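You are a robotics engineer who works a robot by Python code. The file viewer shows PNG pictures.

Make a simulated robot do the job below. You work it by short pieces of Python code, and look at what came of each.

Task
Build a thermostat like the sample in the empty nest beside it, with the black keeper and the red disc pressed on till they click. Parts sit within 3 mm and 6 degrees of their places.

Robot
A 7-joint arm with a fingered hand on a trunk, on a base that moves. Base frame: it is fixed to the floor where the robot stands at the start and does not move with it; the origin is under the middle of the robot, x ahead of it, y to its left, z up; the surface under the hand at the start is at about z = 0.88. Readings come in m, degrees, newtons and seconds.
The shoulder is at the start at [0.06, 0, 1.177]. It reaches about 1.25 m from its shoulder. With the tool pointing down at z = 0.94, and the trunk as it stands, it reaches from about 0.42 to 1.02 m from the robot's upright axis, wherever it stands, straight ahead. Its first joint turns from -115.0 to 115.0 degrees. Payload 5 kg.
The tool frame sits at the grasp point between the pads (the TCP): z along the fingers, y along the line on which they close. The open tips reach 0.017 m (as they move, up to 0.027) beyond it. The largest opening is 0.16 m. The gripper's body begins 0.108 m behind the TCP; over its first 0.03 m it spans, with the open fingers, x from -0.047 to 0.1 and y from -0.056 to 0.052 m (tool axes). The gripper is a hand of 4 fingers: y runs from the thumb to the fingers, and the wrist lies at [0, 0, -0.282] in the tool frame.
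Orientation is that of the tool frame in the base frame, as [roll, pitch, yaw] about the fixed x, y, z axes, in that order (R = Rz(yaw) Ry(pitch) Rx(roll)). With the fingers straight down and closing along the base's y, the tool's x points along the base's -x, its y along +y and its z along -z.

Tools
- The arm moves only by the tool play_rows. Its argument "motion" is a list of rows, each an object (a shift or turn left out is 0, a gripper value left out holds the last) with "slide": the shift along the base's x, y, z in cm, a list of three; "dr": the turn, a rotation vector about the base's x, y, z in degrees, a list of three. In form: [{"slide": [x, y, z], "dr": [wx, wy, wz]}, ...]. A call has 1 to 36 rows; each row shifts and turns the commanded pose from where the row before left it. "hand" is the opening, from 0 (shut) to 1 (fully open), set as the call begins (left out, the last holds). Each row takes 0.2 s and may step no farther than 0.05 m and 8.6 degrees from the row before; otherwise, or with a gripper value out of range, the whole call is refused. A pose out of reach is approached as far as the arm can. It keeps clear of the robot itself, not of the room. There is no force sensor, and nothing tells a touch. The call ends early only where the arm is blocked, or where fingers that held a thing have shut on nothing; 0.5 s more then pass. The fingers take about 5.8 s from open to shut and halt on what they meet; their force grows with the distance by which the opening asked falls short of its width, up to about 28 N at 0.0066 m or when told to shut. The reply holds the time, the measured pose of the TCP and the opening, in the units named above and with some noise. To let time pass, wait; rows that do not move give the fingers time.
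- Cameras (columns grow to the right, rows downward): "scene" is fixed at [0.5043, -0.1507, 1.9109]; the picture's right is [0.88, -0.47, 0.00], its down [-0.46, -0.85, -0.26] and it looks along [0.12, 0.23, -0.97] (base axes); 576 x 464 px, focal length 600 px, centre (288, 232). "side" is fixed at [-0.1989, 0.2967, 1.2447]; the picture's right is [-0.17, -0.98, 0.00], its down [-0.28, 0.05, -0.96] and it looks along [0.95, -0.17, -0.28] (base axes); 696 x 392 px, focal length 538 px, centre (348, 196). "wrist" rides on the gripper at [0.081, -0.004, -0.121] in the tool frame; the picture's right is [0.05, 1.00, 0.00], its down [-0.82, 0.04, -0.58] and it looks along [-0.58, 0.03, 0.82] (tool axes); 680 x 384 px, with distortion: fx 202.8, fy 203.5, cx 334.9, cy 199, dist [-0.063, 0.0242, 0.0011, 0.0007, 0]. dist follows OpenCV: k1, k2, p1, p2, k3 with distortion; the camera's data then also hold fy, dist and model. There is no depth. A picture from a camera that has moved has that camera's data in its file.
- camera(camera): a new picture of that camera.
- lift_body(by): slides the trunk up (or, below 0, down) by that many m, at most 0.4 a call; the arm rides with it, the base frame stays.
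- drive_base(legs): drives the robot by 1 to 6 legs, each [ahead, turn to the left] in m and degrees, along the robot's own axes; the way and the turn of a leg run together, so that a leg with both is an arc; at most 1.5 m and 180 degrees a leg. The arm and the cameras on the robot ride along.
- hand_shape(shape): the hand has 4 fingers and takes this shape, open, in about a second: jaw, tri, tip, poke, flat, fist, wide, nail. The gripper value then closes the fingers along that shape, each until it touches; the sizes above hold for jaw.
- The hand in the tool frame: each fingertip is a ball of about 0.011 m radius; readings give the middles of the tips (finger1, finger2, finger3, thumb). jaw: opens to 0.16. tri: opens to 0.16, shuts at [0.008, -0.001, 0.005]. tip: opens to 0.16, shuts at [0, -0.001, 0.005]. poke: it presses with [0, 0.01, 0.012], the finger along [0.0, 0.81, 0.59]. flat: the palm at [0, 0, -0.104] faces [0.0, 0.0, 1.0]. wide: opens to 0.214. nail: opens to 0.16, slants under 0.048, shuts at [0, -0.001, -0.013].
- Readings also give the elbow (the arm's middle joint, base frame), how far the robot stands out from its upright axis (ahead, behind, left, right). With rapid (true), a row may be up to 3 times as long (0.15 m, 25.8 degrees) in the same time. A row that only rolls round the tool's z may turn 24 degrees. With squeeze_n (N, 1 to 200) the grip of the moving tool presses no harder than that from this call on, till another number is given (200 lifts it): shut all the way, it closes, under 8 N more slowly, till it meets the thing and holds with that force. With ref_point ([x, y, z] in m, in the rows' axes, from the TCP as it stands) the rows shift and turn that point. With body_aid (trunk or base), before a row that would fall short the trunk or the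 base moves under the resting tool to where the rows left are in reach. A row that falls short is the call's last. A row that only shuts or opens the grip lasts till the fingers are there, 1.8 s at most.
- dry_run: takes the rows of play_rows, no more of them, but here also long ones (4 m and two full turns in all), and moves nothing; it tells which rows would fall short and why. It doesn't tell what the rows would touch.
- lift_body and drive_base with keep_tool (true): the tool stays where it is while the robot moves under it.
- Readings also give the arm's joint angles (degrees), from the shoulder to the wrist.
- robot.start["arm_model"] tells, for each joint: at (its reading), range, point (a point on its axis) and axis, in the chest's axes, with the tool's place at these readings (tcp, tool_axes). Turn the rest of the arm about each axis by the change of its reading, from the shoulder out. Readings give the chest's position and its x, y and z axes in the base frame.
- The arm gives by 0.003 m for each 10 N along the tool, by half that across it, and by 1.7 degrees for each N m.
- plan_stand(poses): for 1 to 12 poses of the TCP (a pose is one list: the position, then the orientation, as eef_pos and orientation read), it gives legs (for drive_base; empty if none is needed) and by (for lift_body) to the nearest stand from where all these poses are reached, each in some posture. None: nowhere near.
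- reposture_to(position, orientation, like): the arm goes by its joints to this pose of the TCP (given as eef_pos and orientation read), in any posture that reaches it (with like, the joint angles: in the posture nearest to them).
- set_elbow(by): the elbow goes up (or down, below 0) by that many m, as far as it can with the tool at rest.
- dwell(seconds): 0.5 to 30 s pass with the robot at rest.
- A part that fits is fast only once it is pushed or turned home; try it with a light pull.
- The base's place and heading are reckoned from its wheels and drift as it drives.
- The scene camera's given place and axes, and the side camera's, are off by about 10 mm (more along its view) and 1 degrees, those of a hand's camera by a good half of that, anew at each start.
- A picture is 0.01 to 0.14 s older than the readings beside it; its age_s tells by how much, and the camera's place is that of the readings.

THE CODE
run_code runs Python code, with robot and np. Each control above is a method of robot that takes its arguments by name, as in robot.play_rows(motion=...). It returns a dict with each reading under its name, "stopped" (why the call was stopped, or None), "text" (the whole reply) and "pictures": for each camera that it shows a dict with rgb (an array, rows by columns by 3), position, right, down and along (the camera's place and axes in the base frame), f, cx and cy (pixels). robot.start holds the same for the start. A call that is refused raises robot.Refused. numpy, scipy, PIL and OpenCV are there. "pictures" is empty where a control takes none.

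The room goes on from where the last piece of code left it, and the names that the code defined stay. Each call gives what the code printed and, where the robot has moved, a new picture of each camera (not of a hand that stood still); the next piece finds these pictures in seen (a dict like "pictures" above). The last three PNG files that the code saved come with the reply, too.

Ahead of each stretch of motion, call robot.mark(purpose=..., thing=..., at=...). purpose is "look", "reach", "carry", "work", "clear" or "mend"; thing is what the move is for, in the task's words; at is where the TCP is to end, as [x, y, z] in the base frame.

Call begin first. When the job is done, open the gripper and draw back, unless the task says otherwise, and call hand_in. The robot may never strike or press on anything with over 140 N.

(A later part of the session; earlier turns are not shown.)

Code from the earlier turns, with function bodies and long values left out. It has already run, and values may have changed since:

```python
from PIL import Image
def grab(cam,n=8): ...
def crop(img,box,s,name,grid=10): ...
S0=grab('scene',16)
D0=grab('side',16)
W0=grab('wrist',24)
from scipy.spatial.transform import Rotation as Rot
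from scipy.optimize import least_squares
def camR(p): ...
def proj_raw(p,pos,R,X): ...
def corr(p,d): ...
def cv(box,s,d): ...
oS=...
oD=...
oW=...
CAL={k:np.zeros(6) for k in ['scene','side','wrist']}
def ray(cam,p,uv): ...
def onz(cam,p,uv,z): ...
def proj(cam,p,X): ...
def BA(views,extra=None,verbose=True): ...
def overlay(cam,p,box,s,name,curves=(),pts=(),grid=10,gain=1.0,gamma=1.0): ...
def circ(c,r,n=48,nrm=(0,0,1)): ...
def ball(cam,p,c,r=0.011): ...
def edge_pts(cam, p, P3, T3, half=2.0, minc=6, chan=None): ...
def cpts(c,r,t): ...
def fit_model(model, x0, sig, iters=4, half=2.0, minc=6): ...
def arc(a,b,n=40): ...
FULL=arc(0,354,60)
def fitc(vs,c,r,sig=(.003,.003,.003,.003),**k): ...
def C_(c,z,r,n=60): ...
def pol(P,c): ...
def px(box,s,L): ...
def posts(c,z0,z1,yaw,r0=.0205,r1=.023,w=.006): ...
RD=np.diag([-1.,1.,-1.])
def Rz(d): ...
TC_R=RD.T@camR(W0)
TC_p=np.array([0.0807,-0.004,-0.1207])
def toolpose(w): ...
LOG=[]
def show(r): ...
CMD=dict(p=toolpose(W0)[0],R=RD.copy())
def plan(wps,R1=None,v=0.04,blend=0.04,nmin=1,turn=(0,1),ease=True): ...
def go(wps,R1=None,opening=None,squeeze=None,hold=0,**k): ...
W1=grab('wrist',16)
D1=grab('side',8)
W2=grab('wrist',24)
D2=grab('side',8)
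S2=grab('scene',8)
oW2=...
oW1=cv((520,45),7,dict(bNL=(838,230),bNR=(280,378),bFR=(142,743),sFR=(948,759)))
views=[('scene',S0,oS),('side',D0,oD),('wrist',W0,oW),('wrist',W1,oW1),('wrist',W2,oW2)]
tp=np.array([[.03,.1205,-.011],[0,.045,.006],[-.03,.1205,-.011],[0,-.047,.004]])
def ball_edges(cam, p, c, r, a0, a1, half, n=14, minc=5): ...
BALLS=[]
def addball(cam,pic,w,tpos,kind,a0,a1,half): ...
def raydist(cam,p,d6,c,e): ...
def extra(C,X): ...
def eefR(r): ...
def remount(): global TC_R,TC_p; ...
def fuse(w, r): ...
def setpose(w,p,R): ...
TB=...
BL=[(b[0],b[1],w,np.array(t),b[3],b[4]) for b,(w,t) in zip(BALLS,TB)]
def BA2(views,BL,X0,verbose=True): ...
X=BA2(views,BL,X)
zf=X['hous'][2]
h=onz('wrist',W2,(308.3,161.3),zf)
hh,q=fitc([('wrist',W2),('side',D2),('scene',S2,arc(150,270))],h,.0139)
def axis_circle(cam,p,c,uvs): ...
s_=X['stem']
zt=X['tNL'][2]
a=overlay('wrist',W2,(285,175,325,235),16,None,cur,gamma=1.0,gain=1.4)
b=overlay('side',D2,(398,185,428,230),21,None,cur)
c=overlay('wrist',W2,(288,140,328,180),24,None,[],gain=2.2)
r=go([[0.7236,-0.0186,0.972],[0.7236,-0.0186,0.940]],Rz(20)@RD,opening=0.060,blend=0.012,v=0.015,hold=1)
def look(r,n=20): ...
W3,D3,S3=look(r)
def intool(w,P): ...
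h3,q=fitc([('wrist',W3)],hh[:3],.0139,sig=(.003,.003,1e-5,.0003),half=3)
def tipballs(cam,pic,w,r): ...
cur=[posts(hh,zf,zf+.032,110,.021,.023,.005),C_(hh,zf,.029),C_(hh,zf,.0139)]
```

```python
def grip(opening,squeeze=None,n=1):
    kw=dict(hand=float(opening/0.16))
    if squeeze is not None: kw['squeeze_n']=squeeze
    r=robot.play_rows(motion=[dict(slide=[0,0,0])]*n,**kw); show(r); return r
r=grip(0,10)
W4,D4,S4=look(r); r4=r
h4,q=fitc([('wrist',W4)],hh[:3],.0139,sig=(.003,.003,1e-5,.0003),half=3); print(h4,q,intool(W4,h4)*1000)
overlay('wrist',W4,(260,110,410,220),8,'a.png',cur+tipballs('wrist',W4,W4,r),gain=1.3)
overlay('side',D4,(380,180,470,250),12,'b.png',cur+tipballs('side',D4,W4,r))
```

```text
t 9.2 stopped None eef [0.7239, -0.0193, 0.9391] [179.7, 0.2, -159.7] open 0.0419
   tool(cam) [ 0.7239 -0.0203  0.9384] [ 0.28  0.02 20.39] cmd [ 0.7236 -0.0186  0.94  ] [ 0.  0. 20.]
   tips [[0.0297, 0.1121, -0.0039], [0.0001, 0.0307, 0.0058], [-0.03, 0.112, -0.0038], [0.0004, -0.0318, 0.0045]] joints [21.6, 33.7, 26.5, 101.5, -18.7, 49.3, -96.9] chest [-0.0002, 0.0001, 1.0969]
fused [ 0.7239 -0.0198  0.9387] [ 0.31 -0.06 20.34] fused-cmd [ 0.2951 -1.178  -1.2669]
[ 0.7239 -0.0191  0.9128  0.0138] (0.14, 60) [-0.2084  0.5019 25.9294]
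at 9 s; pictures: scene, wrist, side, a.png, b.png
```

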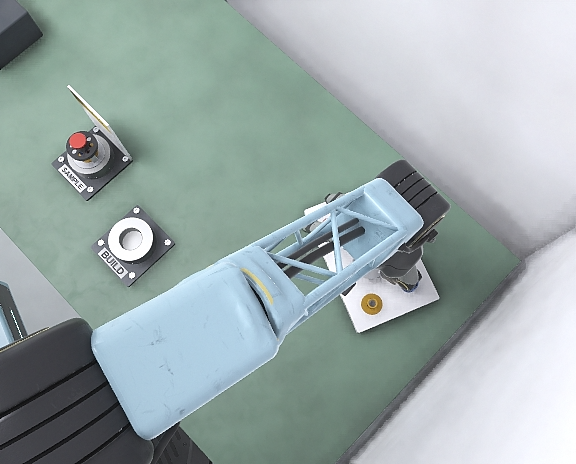

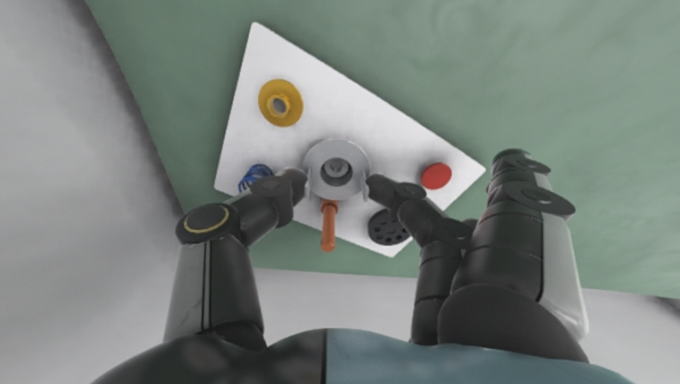

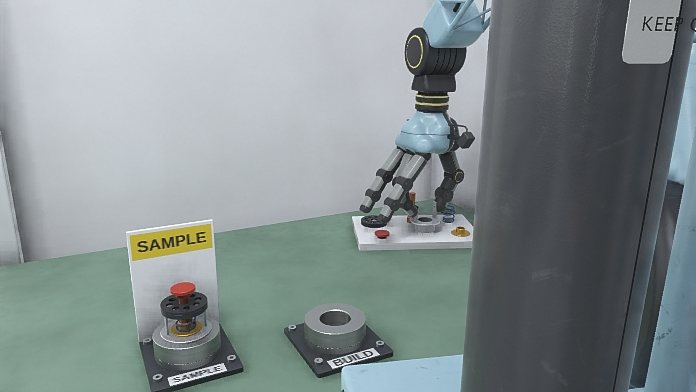

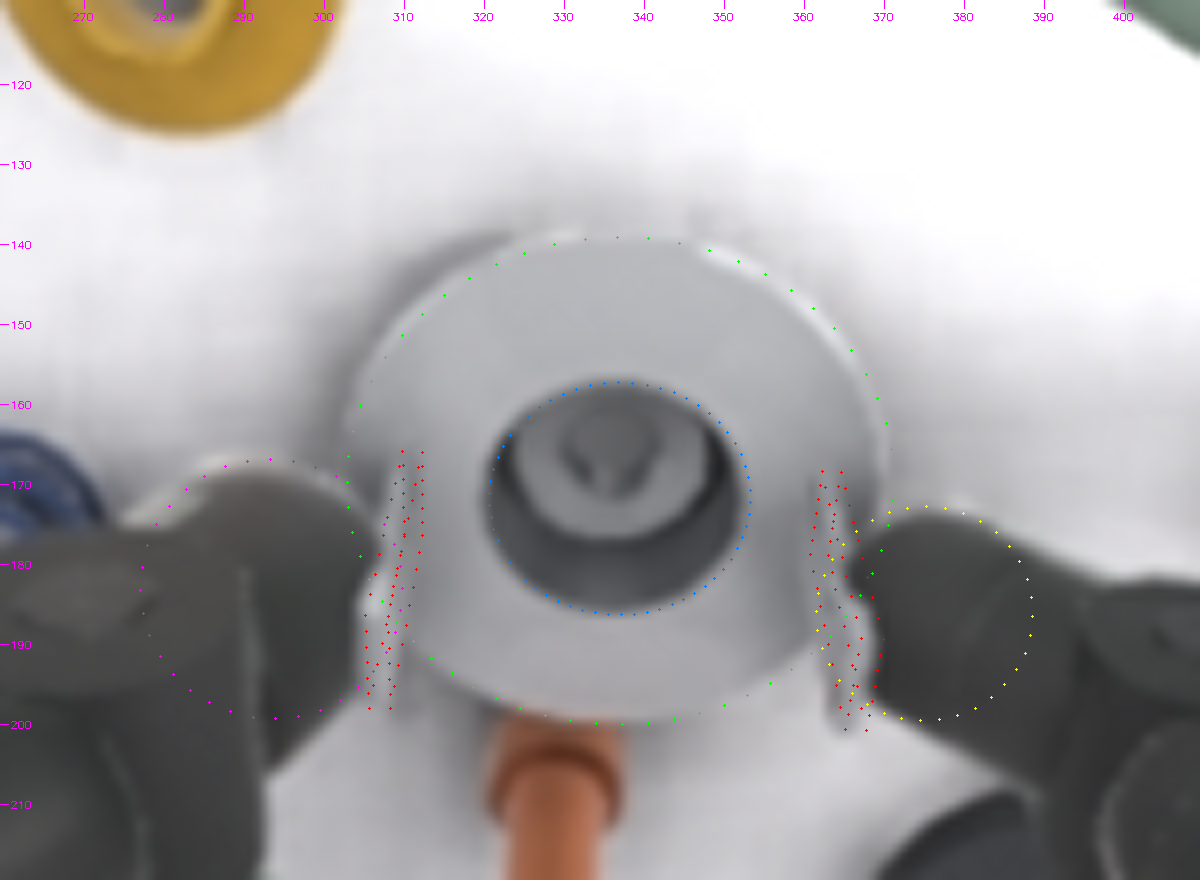

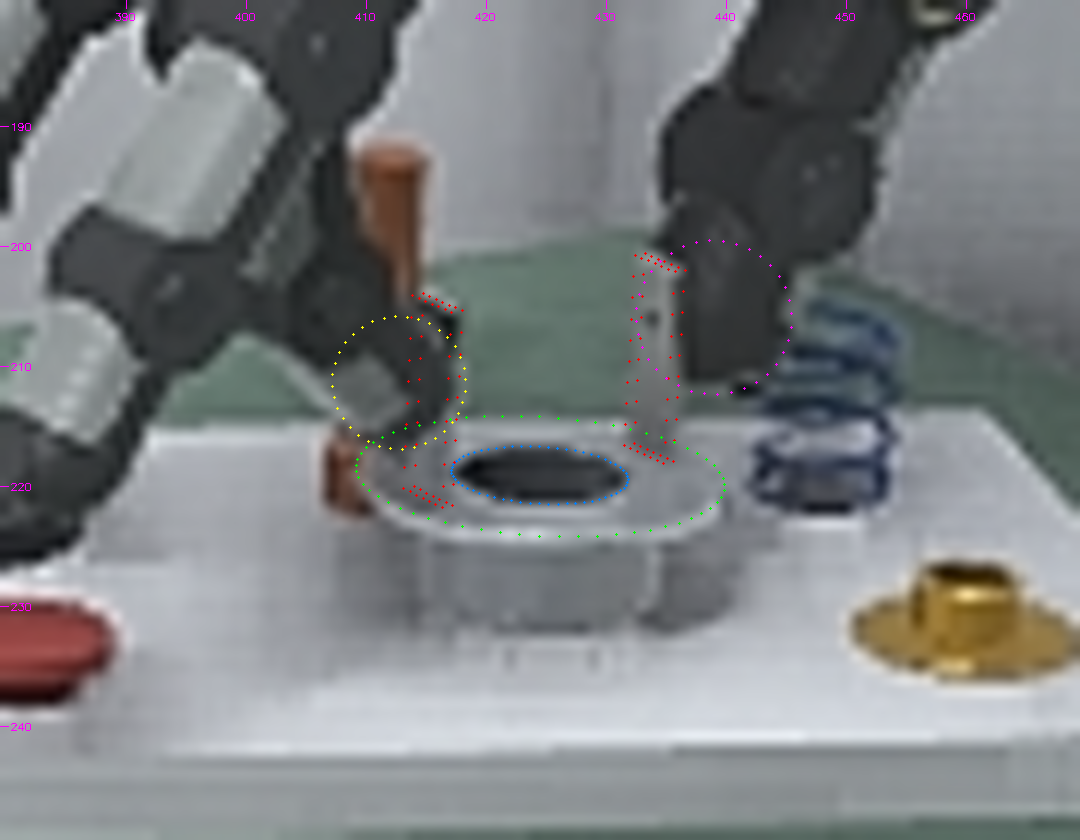

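```python
N=X['nest'].copy()
robot.mark(purpose='carry',thing='grey housing of the thermostat',at=[N[0],N[1],0.942])
r=go([[0.7236,-0.0186,1.005],[N[0],N[1],1.005],[N[0],N[1],0.970]],Rz(17.3)@RD,blend=[0.04,0.03],v=0.04,hold=1)
W5,D5,S5=look(r); r5=r
hb=W5['tp']+W5['tR']@np.array([-.0002,.0005,.0265])
cur=[C_(N,N[2],.0384),C_(N,N[2],.0198),C_(hb,hb[2],.029),C_(hb,hb[2],.0139),C_(hb,hb[2]-.02,.0185)]
scr=[X[k] for k in ['bFL','bNL','bNR','bFR','sFL','sNL','sNR','sFR','sred']]
overlay('wrist',W5,(250,80,420,230),7,'a.png',cur,scr,gain=1.2)
overlay('side',D5,(275,230,405,385),7,'b.png',cur+tipballs('side',D5,W5,r),scr)
```

```text
17 rows
t 12.8 stopped None eef [0.3859, 0.2078, 0.9702] [-179.9, -0.2, -162.6] open 0.0419
   tool(cam) [0.3846 0.2077 0.97  ] [-0.14  0.01 17.43] cmd [0.385  0.2074 0.97  ] [ 0.   0.  17.3]
   tips [[0.03, 0.0989, 0.0031], [0.0001, 0.0307, 0.0058], [-0.03, 0.0988, 0.0019], [0.0001, -0.0325, 0.0042]] joints [7.4, 4.6, 41.3, 139.3, -5.1, 37.5, -69.6] chest [-0.0005, 0.0003, 1.0969]
fused [0.3853 0.2077 0.9701] [-0.14  0.1  17.42] fused-cmd [0.268  0.3682 0.1241]
at 13 s; pictures: scene, wrist, side, a.png, b.png
```

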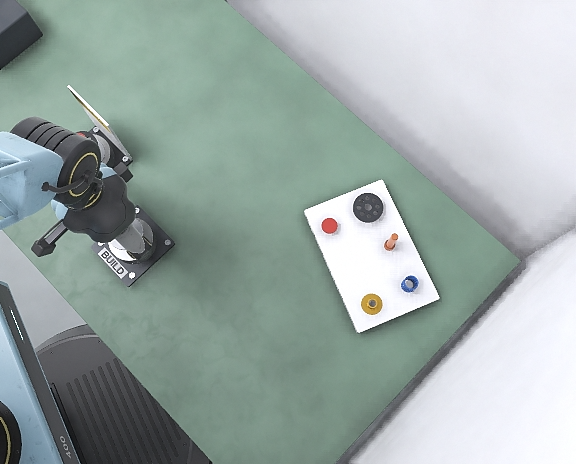

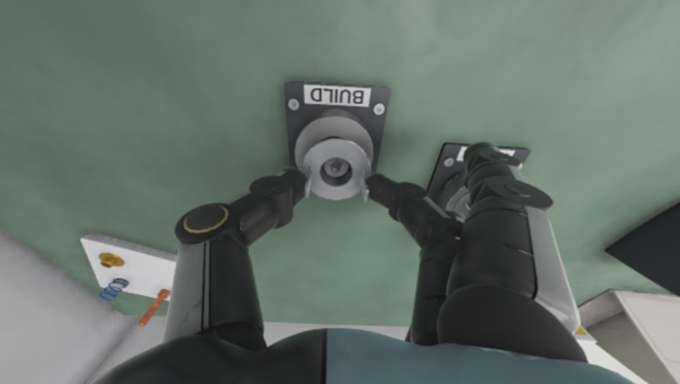

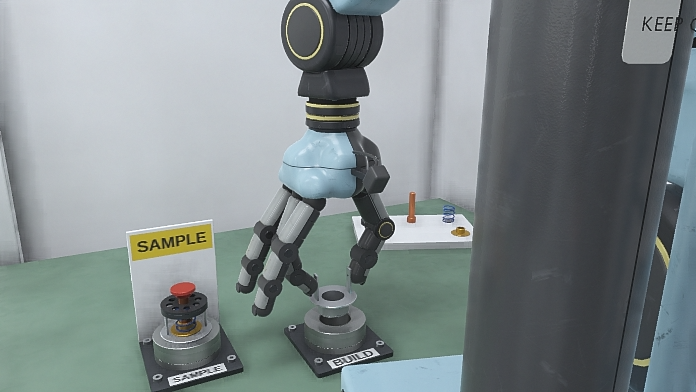

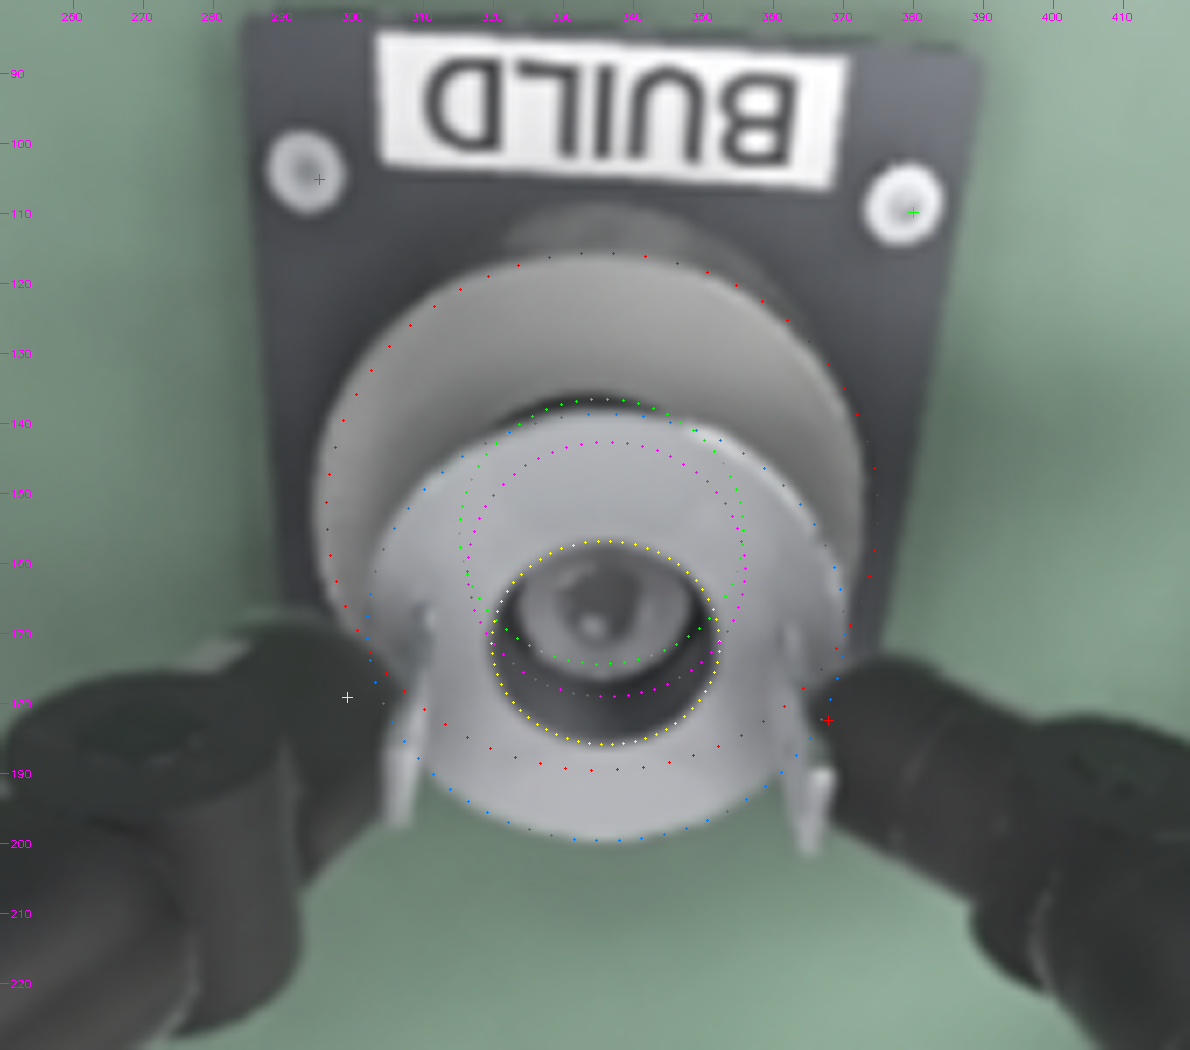

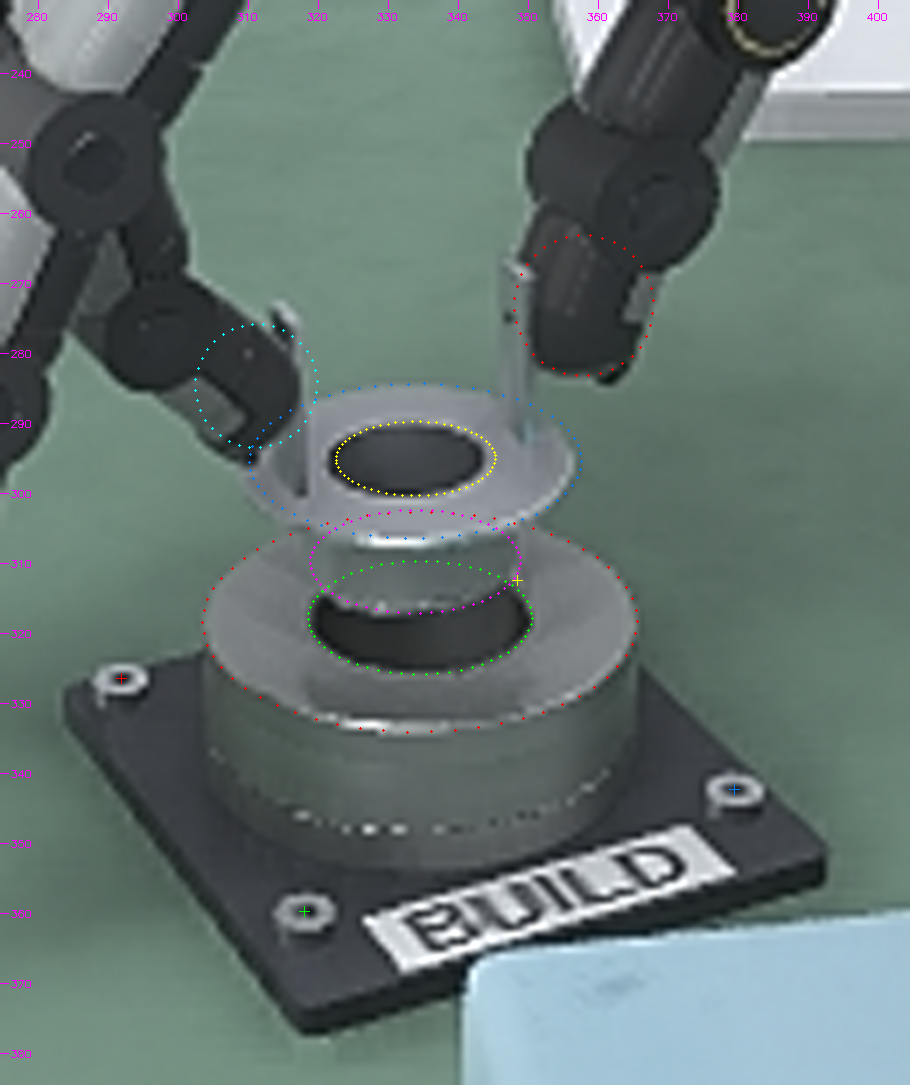

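```python
def cobs(cam,p,c,r,a=FULL,half=3,rs=.0005,chan=None,minc=6):
    v=(cam,p,a)+((chan,) if chan is not None else ())
    x,q=fitc([v],c[:3],r,sig=(.004,.004,1e-6,rs),half=half,minc=minc); print(cam,x,q); return tuple(proj(cam,p,x[:3])[0])
X['h5']=hb; X['h2']=hh[:3]
oW5=cv((250,80),7,dict(bNR=(306.5,172),bNL=(904,204)))
oW5['nest']=cobs('wrist',W5,N,.0384,arc(95,300)); oW5['h5']=cobs('wrist',W5,hb,.0138)
oD['h5']=cobs('side',D5,hb,.0138); oD['h2']=cobs('side',D2,hh,.0138); oS['h2']=cobs('scene',S2,hh,.0138,arc(150,270),rs=.0001)
oD['nest']=cobs('side',D1,N,.0195,half=2); oS['nest']=cobs('scene',S0,N,.0384,half=2)
oW['nest']=cobs('wrist',W0,N,.0384,half=2); oW1['nest']=cobs('wrist',W1,N,.0384,half=2)
oW2['h2']=cobs('wrist',W2,hh,.0138)
oW3={'h2':cobs('wrist',W3,hh,.0138)}
X['vd']=np.array([X['valve'][0],X['valve'][1],zt+.0015])
for o,cam,p in ((oW3,'wrist',W3),(oW2,'wrist',W2),(oS,'scene',S0)): o['vd']=cobs(cam,p,X['vd'],.018,half=2.5)
a=overlay('wrist',W5,(70,225,190,335),6,None,[],[X[k] for k in ['tNR','tFR','valve','stem']],gain=1.2)
b=overlay('wrist',W5,(420,130,540,240),6,None,[],scr,gain=1.2)
Image.fromarray(np.hstack([a,b])).save('a.png')
overlay('wrist',W3,(205,10,495,270),4,'b.png',pts=[X[k] for k in ['tNL','tNR','tFL','tFR','red','keep','stem','valve']],gain=1.2)
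```

```text
wrist [0.3851 0.2056 0.9127 0.0384] (0.36, 40)
wrist [0.3855 0.208  0.9436 0.0138] (0.13, 60)
side [0.3848 0.21   0.9436 0.0137] (0.14, 60)
side [ 0.7234 -0.0183  0.9128  0.0135] (0.15, 60)
scene [ 0.7234 -0.0182  0.9128  0.0138] (0.17, 40)
side [0.3844 0.2074 0.9127 0.019 ] (0.19, 60)
scene [0.3851 0.2074 0.9127 0.0381] (0.13, 60)
wrist [0.3857 0.2078 0.9127 0.0382] (0.14, 60)
wrist [0.3856 0.2073 0.9127 0.0381] (0.17, 60)
wrist [ 0.7238 -0.0182  0.9128  0.0138] (0.12, 60)
wrist [ 0.7235 -0.0194  0.9128  0.0138] (0.14, 60)
wrist [ 0.6938 -0.0801  0.8943  0.0178] (0.17, 60)
wrist [ 0.694  -0.0792  0.8943  0.0179] (0.1, 60)
scene [ 0.6938 -0.0794  0.8943  0.0179] (0.12, 60)
at 13 s; pictures: a.png, b.png
```

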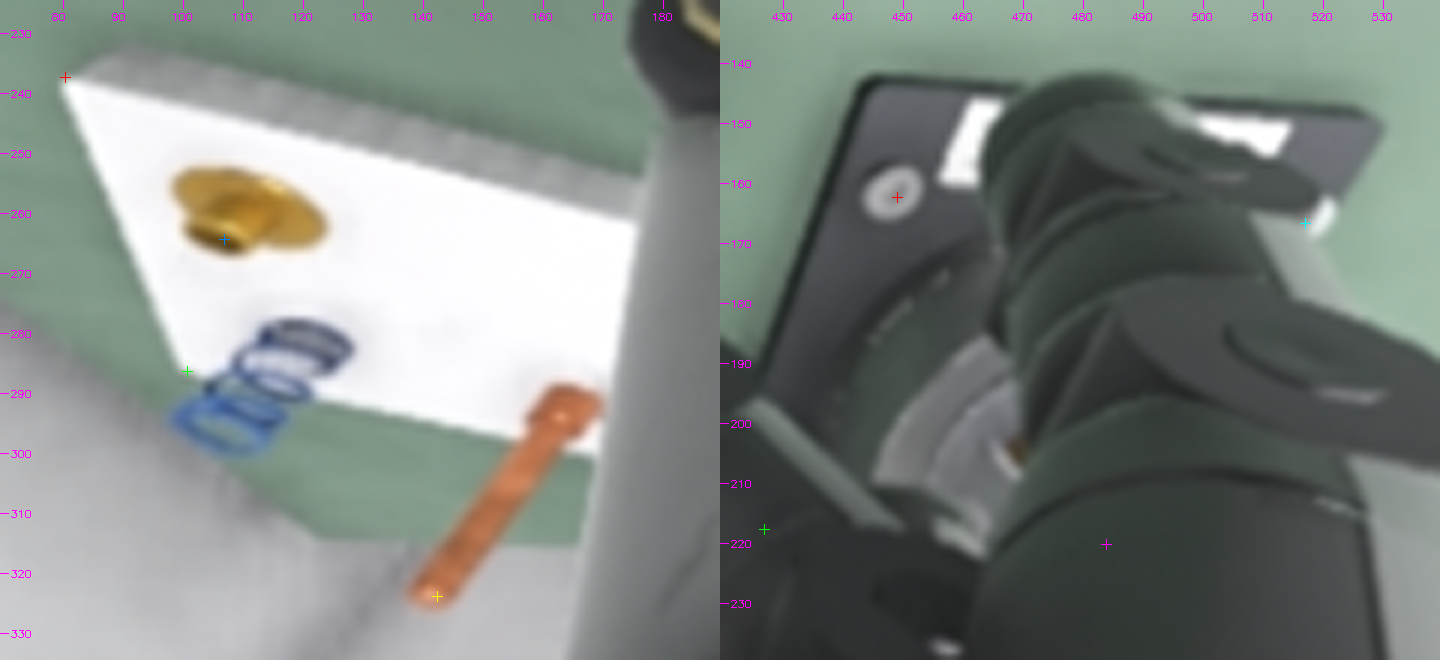

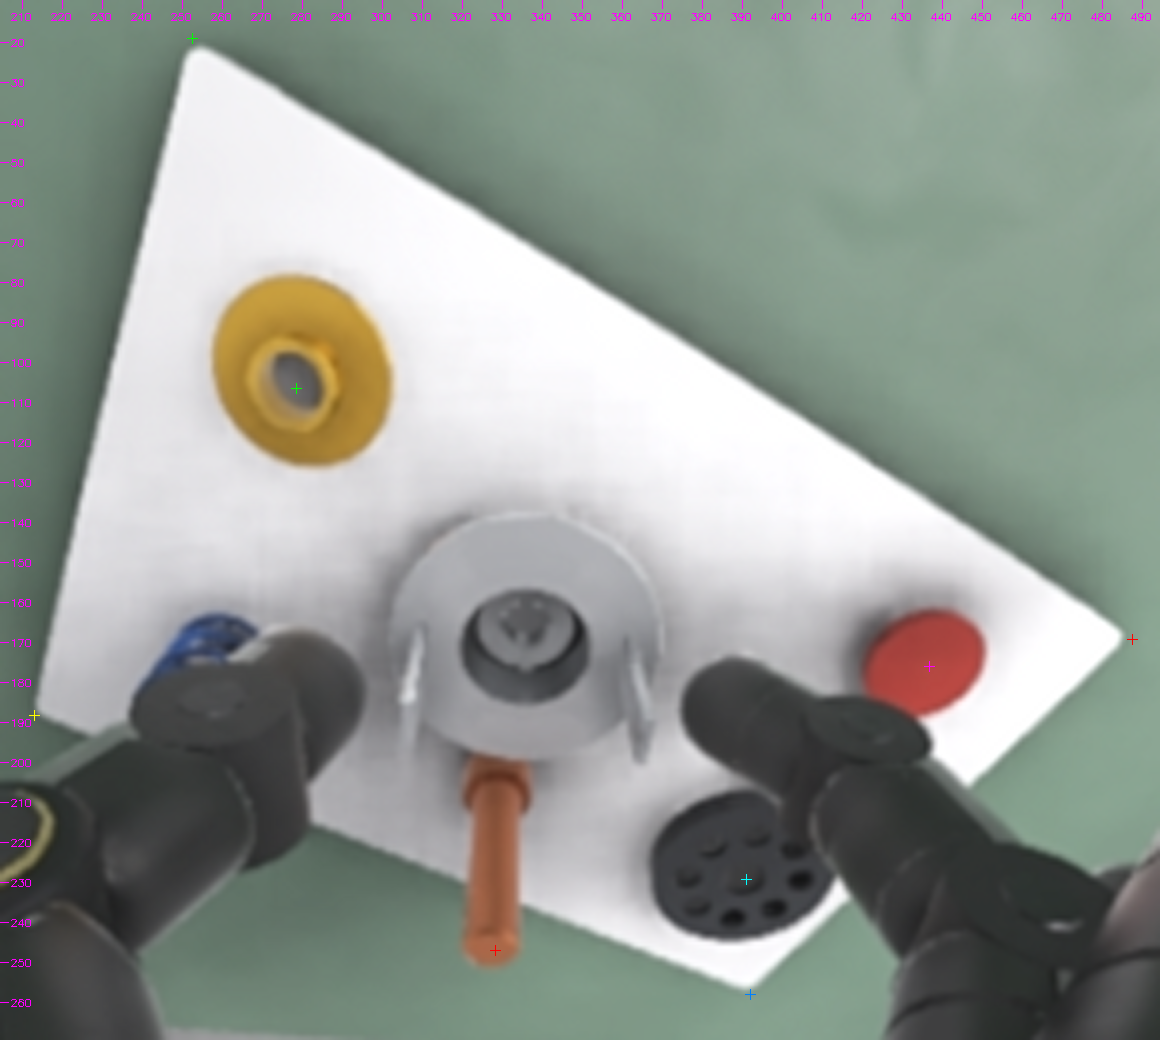

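```python
oW5.update(cv((70,225),6,dict(tNR=(61,82),valve=(220,241),stem=(433,598))))
oW5.update(cv((420,130),6,dict(sNR=(173,194))))
oW3.update(cv((205,10),4,dict(tNR=(189,40),tNL=(1128,637),tFL=(750,993),tFR=(33,713),red=(925,663),keep=(745,878),stem=(491,948),valve=(293,387))))
views=[('scene',S0,oS),('side',D0,oD),('wrist',W0,oW),('wrist',W1,oW1),('wrist',W2,oW2),('wrist',W3,oW3),('wrist',W5,oW5)]
X=BA2(views,BL,X)
N=X['nest'].copy(); zt=X['tNL'][2]
print('housing - nest',(X['h5']-N)*1000,'in tool',intool(W5,X['h5'])*1000,intool(W3,X['h2'])*1000)
for w,c in ((W2,[0.7043,0.0026,0.975]),(W3,[0.7236,-0.0186,0.94]),(W5,CMD['p'])): print('true-cmd',(w['tp']-c)*1000,np.degrees(Rot.from_matrix(w['tR']@RD.T).as_rotvec()).round(2))
for cam,p,o in views: print(cam,{k:tuple(float(a) for a in np.round(proj(cam,p,X[k])[0]-o[k],1)) for k in o})
```

```text
cost 41.336087499299744 373 radii [0.0102 0.0124]
scene [ 4.0419  5.5061 16.0919] [ 0.5069 -0.6494 -0.3459] +- [3.4643 3.4381 1.521 ] [0.1937 0.1891 0.083 ]
side [ 1.2388 -5.0297 -5.4767] [-0.5893  0.1096 -0.4673] +- [1.4408 1.772  1.4574] [0.1119 0.0924 0.0879]
wrist [ 0.7431  2.8022 -5.3056] [-0.3023 -0.5373 -0.0603] +- [0.3124 0.3254 0.3877] [0.0978 0.0745 0.072 ]
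  pose [ 0.0003 -0.7059  0.1116] [-0.1012 -0.0591  0.0416]
  pose [-0.0629  0.4274  0.4424] [ 0.0869 -0.0069  0.0066]
  pose [-0.0996 -0.6041 -0.8734] [-0.0158  0.0147  0.0319]
  pose [-0.0733  0.4377  0.4285] [-0.0103  0.0135 -0.0095]
  pose [ 0.236   0.3519 -0.2561] [ 0.0234  0.0154 -0.0441]
bFL [0.4124 0.2573 0.8896] [0.6 0.6 0.7]
bFR [0.4365 0.1793 0.8896] [0.5 0.6 0.7]
bNL [0.3337 0.2331 0.8896] [0.5 0.6 0.7]
bNR [0.358  0.1547 0.8896] [0.5 0.5 0.7]
h2 [ 0.7237 -0.0186  0.9126] [0.6 0.5 0.8]
h5 [0.3857 0.2085 0.9434] [0.7 0.5 0.9]
hous [0.6998 0.0003 0.9127] [0.7 0.5 0.8]
keep [0.7716 0.0694 0.9004] [0.6 0.6 0.8]
nest [0.3851 0.2061 0.9129] [0.5 0.5 0.7]
red [0.6955 0.0713 0.9011] [0.5 0.5 0.7]
sFL [0.4094 0.435  0.8896] [0.8 0.8 0.7]
sFR [0.434  0.3565 0.8896] [0.6 0.8 0.7]
sNL [0.3313 0.4104 0.8896] [0.8 0.8 0.7]
sNR [0.3556 0.332  0.8896] [0.6 0.7 0.7]
sgL [0.4135 0.445  1.0295] [0.9 0.8 0.8]
sgR [0.444  0.3503 1.0296] [0.8 0.7 0.8]
sred [0.3825 0.3835 0.9692] [0.7 0.7 0.8]
stem [ 0.7711 -0.0061  0.9521] [0.6 0.5 0.7]
tFL [0.8223 0.1056 0.8927] [0.7 0.6 0.6]
tFR [ 0.8001 -0.1249  0.8926] [0.7 0.6 0.6]
tNL [0.6717 0.1191 0.8926] [0.5 0.5 0.6]
tNR [ 0.6504 -0.1109  0.8926] [0.5 0.5 0.6]
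valve [ 0.6939 -0.0793  0.9034] [0.5 0.5 0.7]
vd [ 0.6941 -0.0796  0.8934] [0.7 0.6 1.9]
housing - nest [ 0.5693  2.3987 30.4734] in tool [-0.3796  0.3688 26.4638] [-0.3153  0.5496 26.7661]
true-cmd [0.525  1.0209 1.2158] [ 0.26 -0.04 20.85]
true-cmd [ 0.0262 -0.7412 -0.6667] [ 0.3   0.02 20.32]
true-cmd [ 0.5039  0.72   -0.132 ] [-0.11  0.11 17.37]
scene {'sFL': (-0.1, -0.1), 'sNL': (0.0, -0.1), 'sNR': (0.1, -0.1), 'sFR': (-0.0, 0.1), 'bFL': (-0.0, 0.1), 'bNL': (-0.1, -0.1), 'bNR': (0.0, 0.2), 'bFR': (-0.0, 0.2), 'nest': (0.1, -0.0), 'sred': (0.1, 0.0), 'sgL': (-0.0, -0.0), 'sgR': (0.0, -0.0), 'tNL': (-0.0, -0.3), 'tFL': (-0.0, -0.3), 'tFR': (-0.3, 0.3), 'tNR': (0.2, -0.4), 'red': (-0.4, 0.3), 'keep': (0.0, 0.0), 'stem': (0.0, 0.2), 'valve': (0.0, 0.0), 'hous': (0.0, -0.0), 'h2': (0.2, -0.0), 'vd': (0.0, -0.0)}
side {'sFL': (0.1, -0.0), 'sNL': (0.1, 0.1), 'sNR': (-0.1, 0.0), 'bFL': (-0.0, -0.1), 'bNL': (0.1, 0.1), 'sred': (-0.1, -0.0), 'sgL': (0.0, -0.0), 'sgR': (0.0, 0.1), 'tFL': (-0.5, -0.1), 'tNL': (0.1, -0.5), 'tFR': (0.2, 0.1), 'red': (0.2, 0.3), 'keep': (0.0, 0.1), 'stem': (-0.1, 0.1), 'valve': (0.1, 0.1), 'hous': (-0.1, -0.1), 'bNR': (-0.0, 0.0), 'nest': (-0.1, -0.3), 'h5': (0.1, 0.0), 'h2': (-0.1, -0.0)}
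wrist {'bNL': (0.1, -0.2), 'bNR': (-0.1, -0.1), 'bFR': (-0.1, -0.1), 'sNR': (-0.0, -0.0), 'sFR': (0.1, 0.1), 'nest': (-0.3, -0.2), 'tNR': (0.2, 0.2), 'tFR': (-0.1, -0.0), 'tFL': (-0.3, -0.3), 'red': (0.1, 0.0), 'keep': (0.0, 0.5), 'stem': (-0.1, 0.4), 'valve': (0.0, 0.3), 'hous': (-0.1, -0.1)}
wrist {'bNL': (-0.1, 0.0), 'bNR': (0.1, -0.1), 'bFR': (0.3, 0.3), 'sFR': (0.0, 0.0), 'nest': (-0.0, -0.1)}
wrist {'tNR': (0.0, 0.1), 'tNL': (-0.1, -0.3), 'tFL': (-0.1, -0.4), 'tFR': (0.1, 0.2), 'valve': (0.2, 0.0), 'red': (-0.2, 0.2), 'keep': (0.2, -0.0), 'stem': (-0.1, 0.1), 'h2': (-0.1, -0.2), 'vd': (-0.1, -0.2)}
wrist {'h2': (0.1, 0.1), 'vd': (0.1, 0.1), 'tNR': (-0.1, -0.1), 'tNL': (0.1, 0.0), 'tFL': (-0.2, -0.0), 'tFR': (0.0, 0.1), 'red': (0.1, 0.2), 'keep': (-0.2, -0.1), 'stem': (0.2, -0.1), 'valve': (-0.1, -0.1)}
wrist {'bNR': (0.0, 0.1), 'bNL': (-0.0, 0.2), 'nest': (0.1, 0.0), 'h5': (0.0, 0.0), 'tNR': (-0.1, -0.4), 'valve': (0.0, 0.0), 'stem': (0.1, 0.1), 'sNR': (-0.0, -0.1)}
at 13 s; pictures: none, as the robot has not moved
```

```python
def tri_fit(w,d,c,r,aw=FULL,ad=FULL,half=3,**k):
    return fitc([('wrist',w,aw),('side',d,ad)],c[:3],r,sig=(.003,.003,.003,.0005),half=half,**k)
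def anchor(w,a=arc(95,265),verbose=True,screws=('bNR','bNL')):
    # shift the wrist pose so that the nest's rim and screws fit
    def model(x):
        return [('wrist',w,N+x[:3],.0382,a)]+[('wrist',w,X[k]+x[:3]-[0,0,.0005],x[3],arc(0,345,24)) for k in screws]
    x,q=fit_model(model,[0,0,0,.0055],[.002,.002,.0007,.0005],half=2.5)
    setpose(w,w['tp']-x[:3],w['tR'])
    if verbose: print('anchor',x*1000,q,'true-cmd',(w['tp']-CMD['p'])*1000)
anchor(W5)
t=CMD['p']+[-.0006,-.0024,-.008]
r=go([t],v=0.004,hold=1)
W6,D6,S6=look(r); anchor(W6)
h6,q=tri_fit(W6,D6,W6['tp']+W6['tR']@np.array([-.0004,.0004,.0265]),.0138); print(h6,q,'off',(h6[:3]-N)*1000,intool(W6,h6)*1000)
cur=[C_(N,N[2],.0382),C_(N,N[2],.0192),C_(h6,h6[2],.029),C_(h6,h6[2],.0138),C_(h6,h6[2]-.02,.0185)]
scr=[X[k] for k in ['bFL','bNL','bNR','bFR']]
overlay('wrist',W6,(270,90,400,215),8,'a.png',cur,scr,gain=1.2)
overlay('side',D6,(295,260,375,350),11,'b.png',cur)
```

```text
anchor [-0.0819 -0.0942  0.7371  5.0988] (0.26, 88) true-cmd [ 0.5858  0.8143 -0.8691]
5 rows
t 13.9 stopped None eef [0.3834, 0.2043, 0.9627] [180.0, -0.2, -162.6] open 0.0419
   tool(cam) [0.3839 0.2038 0.9609] [ 0.04  0.12 17.45] cmd [0.3844 0.205  0.962 ] [ 0.   0.  17.3]
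   tips [[0.03, 0.0989, 0.0031], [0.0001, 0.0307, 0.0058], [-0.03, 0.0988, 0.0019], [0.0001, -0.0325, 0.0042]] joints [7.4, 5.4, 41.0, 140.0, -5.9, 36.2, -69.1] chest [-0.0003, 0.0002, 1.0969]
fused [0.3837 0.2041 0.9618] [ 0.    0.16 17.43] fused-cmd [-0.7344 -0.9037 -0.1803]
anchor [-0.8635 -0.5308  0.8412  5.1517] (0.29, 88) true-cmd [ 0.129  -0.3729 -1.0216]
[0.3843 0.2049 0.9356 0.0137] (0.19, 120) off [-0.8761 -1.2072 22.6263] [ 0.0893  0.3475 25.4231]
at 14 s; pictures: scene, wrist, side, a.png, b.png
```

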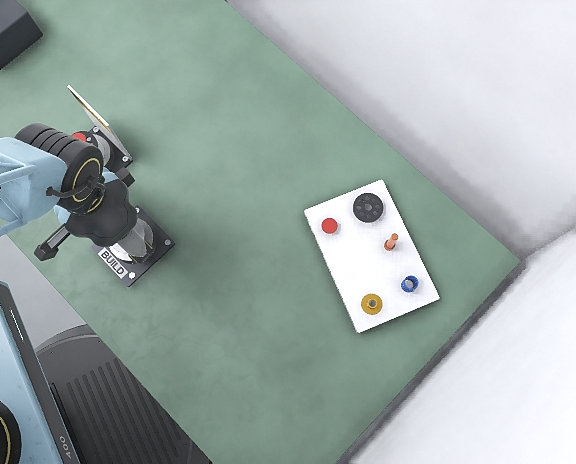

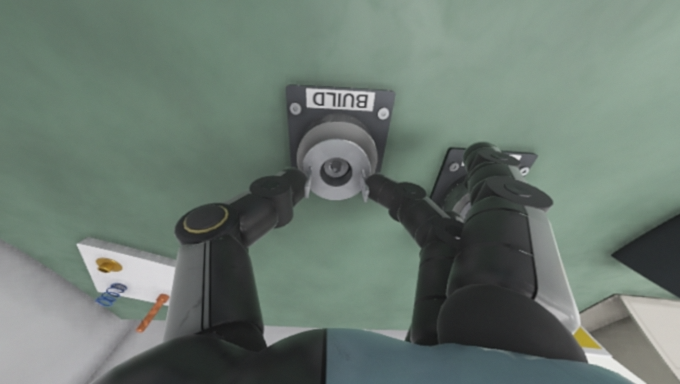

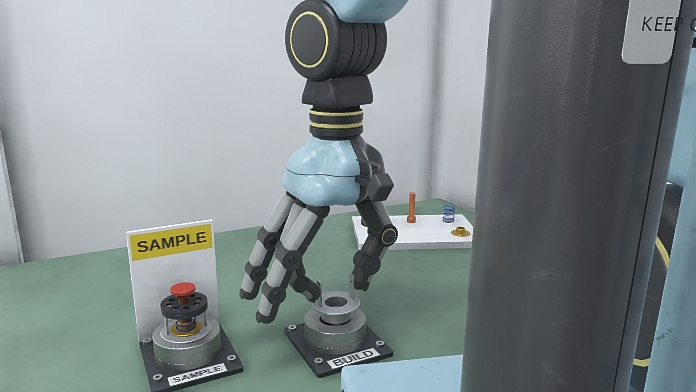

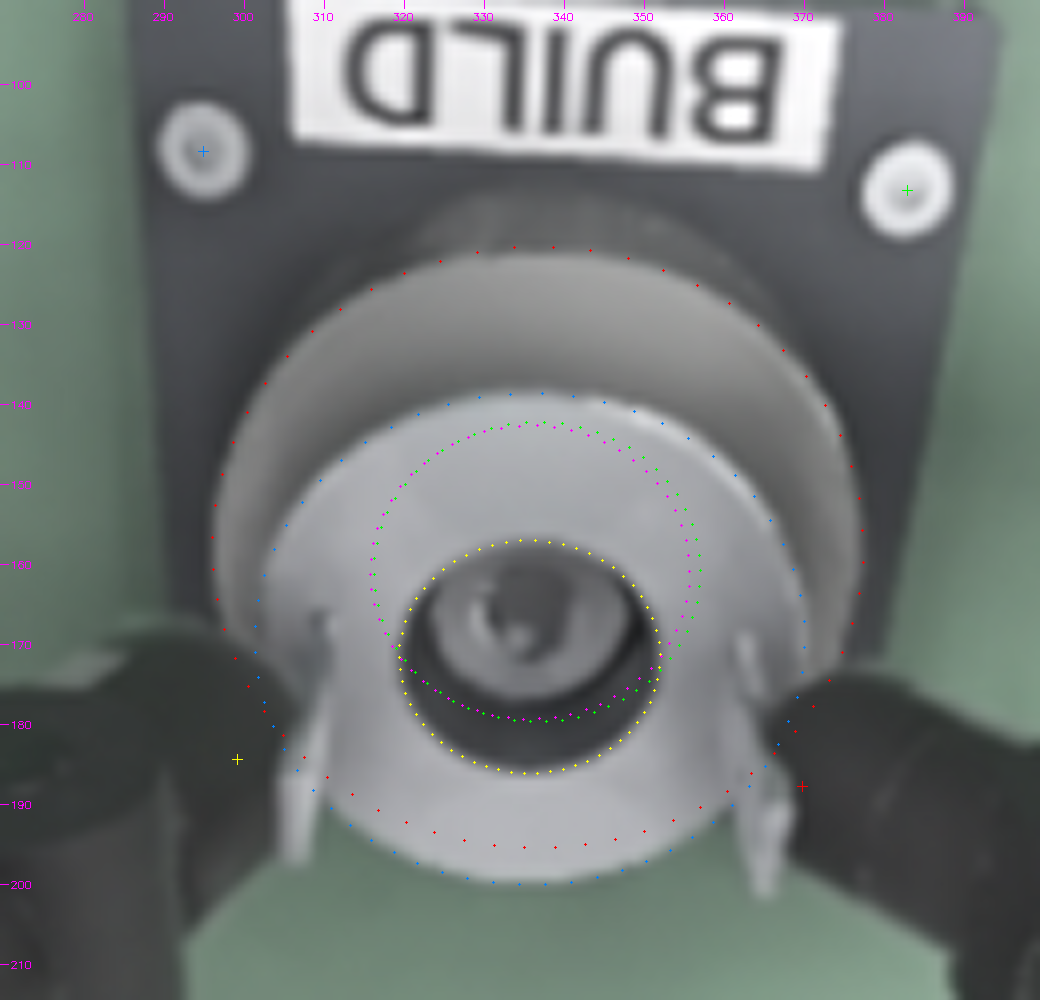

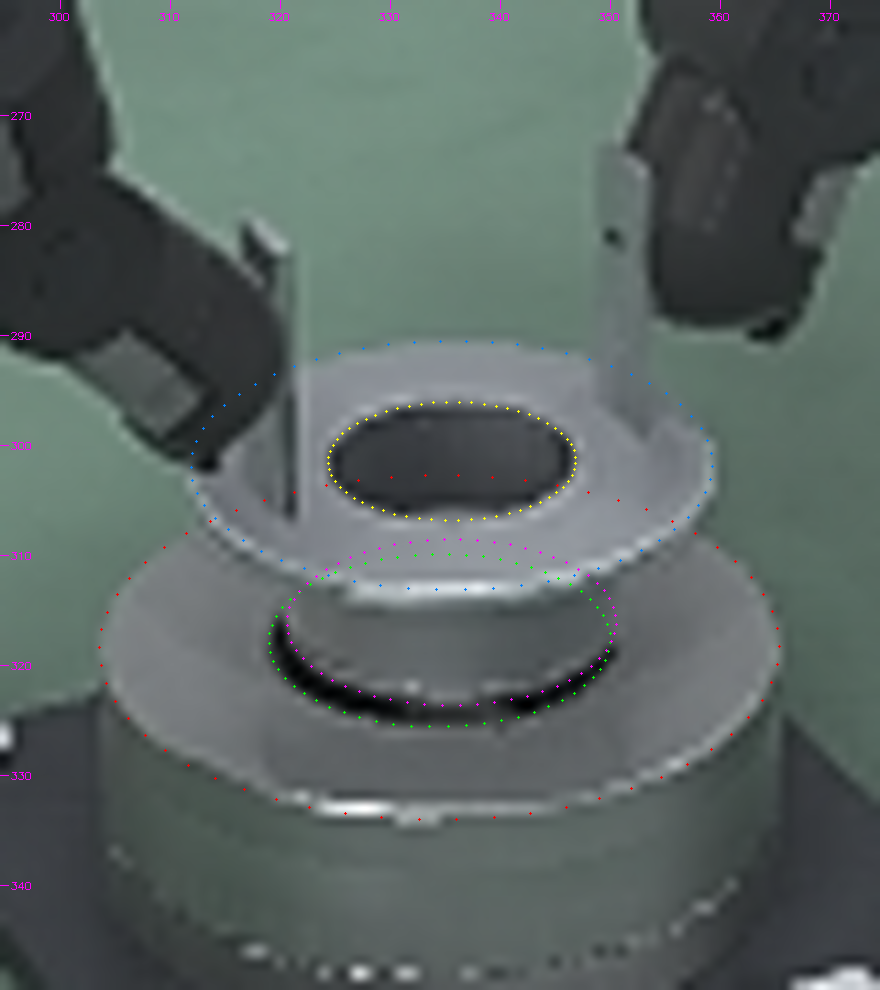

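```python
setpose(W5,W5['tp']+np.array([-.0000819,-.0000942,.0007371]),W5['tR'])
REF={'nest':fitc([('wrist',W5,arc(95,265))],N,.0382,sig=(.0003,.0003,1e-6,.001))[0]}
for k in ('bNR','bNL'): REF[k]=fitc([('wrist',W5)],X[k]-[0,0,.0005],.0051,sig=(.002,.002,1e-6,.001))[0]
for k in ('bFR','bFL'): REF[k]=np.r_[X[k]-[0,0,.0005],.0051]
print(REF)
def anchor(w,a=arc(95,265),verbose=True,screws=('bNR','bNL'),zs=.0005):
    def model(x):
        return [('wrist',w,REF['nest'][:3]+x,REF['nest'][3],a)]+[('wrist',w,REF[k][:3]+x,REF[k][3],arc(0,345,24)) for k in screws]
    x,q=fit_model(model,[0,0,0],[.002,.002,zs],half=2.5)
    setpose(w,w['tp']-x,w['tR'])
    if verbose: print('anchor',x*1000,q,'true-cmd',(w['tp']-CMD['p'])*1000)
anchor(W6)
h6,q=tri_fit(W6,D6,h6,.0138); off=h6[:3]-N; print(off*1000,intool(W6,h6)*1000)
a=CMD['p']+[-off[0]*0.7,0.0007,-.0015]; b=a.copy(); b[2]=CMD['p'][2]-(off[2]-.0018)
r=go([a,b],v=0.004,blend=0.0005,hold=1)
W7,D7,S7=look(r); anchor(W7,arc(110,250))
h7,q=tri_fit(W7,D7,W7['tp']+W7['tR']@np.array([-.0004,.0004,.0265]),.0138); print(h7,q,'off',(h7[:3]-N)*1000,intool(W7,h7)*1000)
cur=[C_(N,N[2],.0382),C_(h7,h7[2],.029),C_(h7,h7[2],.0138),posts(h7,h7[2],h7[2]+.032,107.3,.0205,.0225,.005)]
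overlay('wrist',W7,(270,90,400,215),8,'a.png',cur,scr,gain=1.2)
overlay('side',D7,(295,270,375,360),11,'b.png',cur)
```

```text
{'nest': array([0.3852, 0.206 , 0.9129, 0.0383]), 'bNR': array([0.358 , 0.1545, 0.8891, 0.0051]), 'bNL': array([0.3338, 0.2333, 0.8891, 0.0051]), 'bFR': array([0.4365, 0.1793, 0.8891, 0.0051]), 'bFL': array([0.4124, 0.2573, 0.8891, 0.0051])}
anchor [ 0.0378  0.0909 -0.4983] (0.29, 88) true-cmd [ 0.0912 -0.4638 -0.5232]
[-0.5944 -1.1957 22.4988] [-0.2479  0.3492 26.048 ]
10 rows
t 16.0 stopped None eef [0.3844, 0.2048, 0.9413] [180.0, -0.2, -162.6] open 0.0419
   tool(cam) [0.3842 0.2051 0.9414] [ 0.    0.16 17.45] cmd [0.3848 0.2057 0.9413] [ 0.   0.  17.3]
   tips [[0.03, 0.0989, 0.0031], [0.0001, 0.0307, 0.0058], [-0.03, 0.0988, 0.0019], [0.0001, -0.0325, 0.0042]] joints [5.8, 8.2, 40.1, 140.8, -9.6, 33.4, -65.4] chest [-0.0002, 0.0002, 1.0969]
fused [0.3843 0.2049 0.9413] [-0.01  0.18 17.43] fused-cmd [-0.4887 -0.7425  0.0356]
anchor [-0.2751 -0.6327 -0.3198] (0.28, 88) true-cmd [-0.2136 -0.1098  0.3554]
[0.3845 0.206  0.9162 0.0137] (0.15, 120) off [-0.6394 -0.1329  3.317 ] [-0.1098  0.4103 25.41  ]
at 16 s; pictures: scene, wrist, side, a.png, b.png
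```

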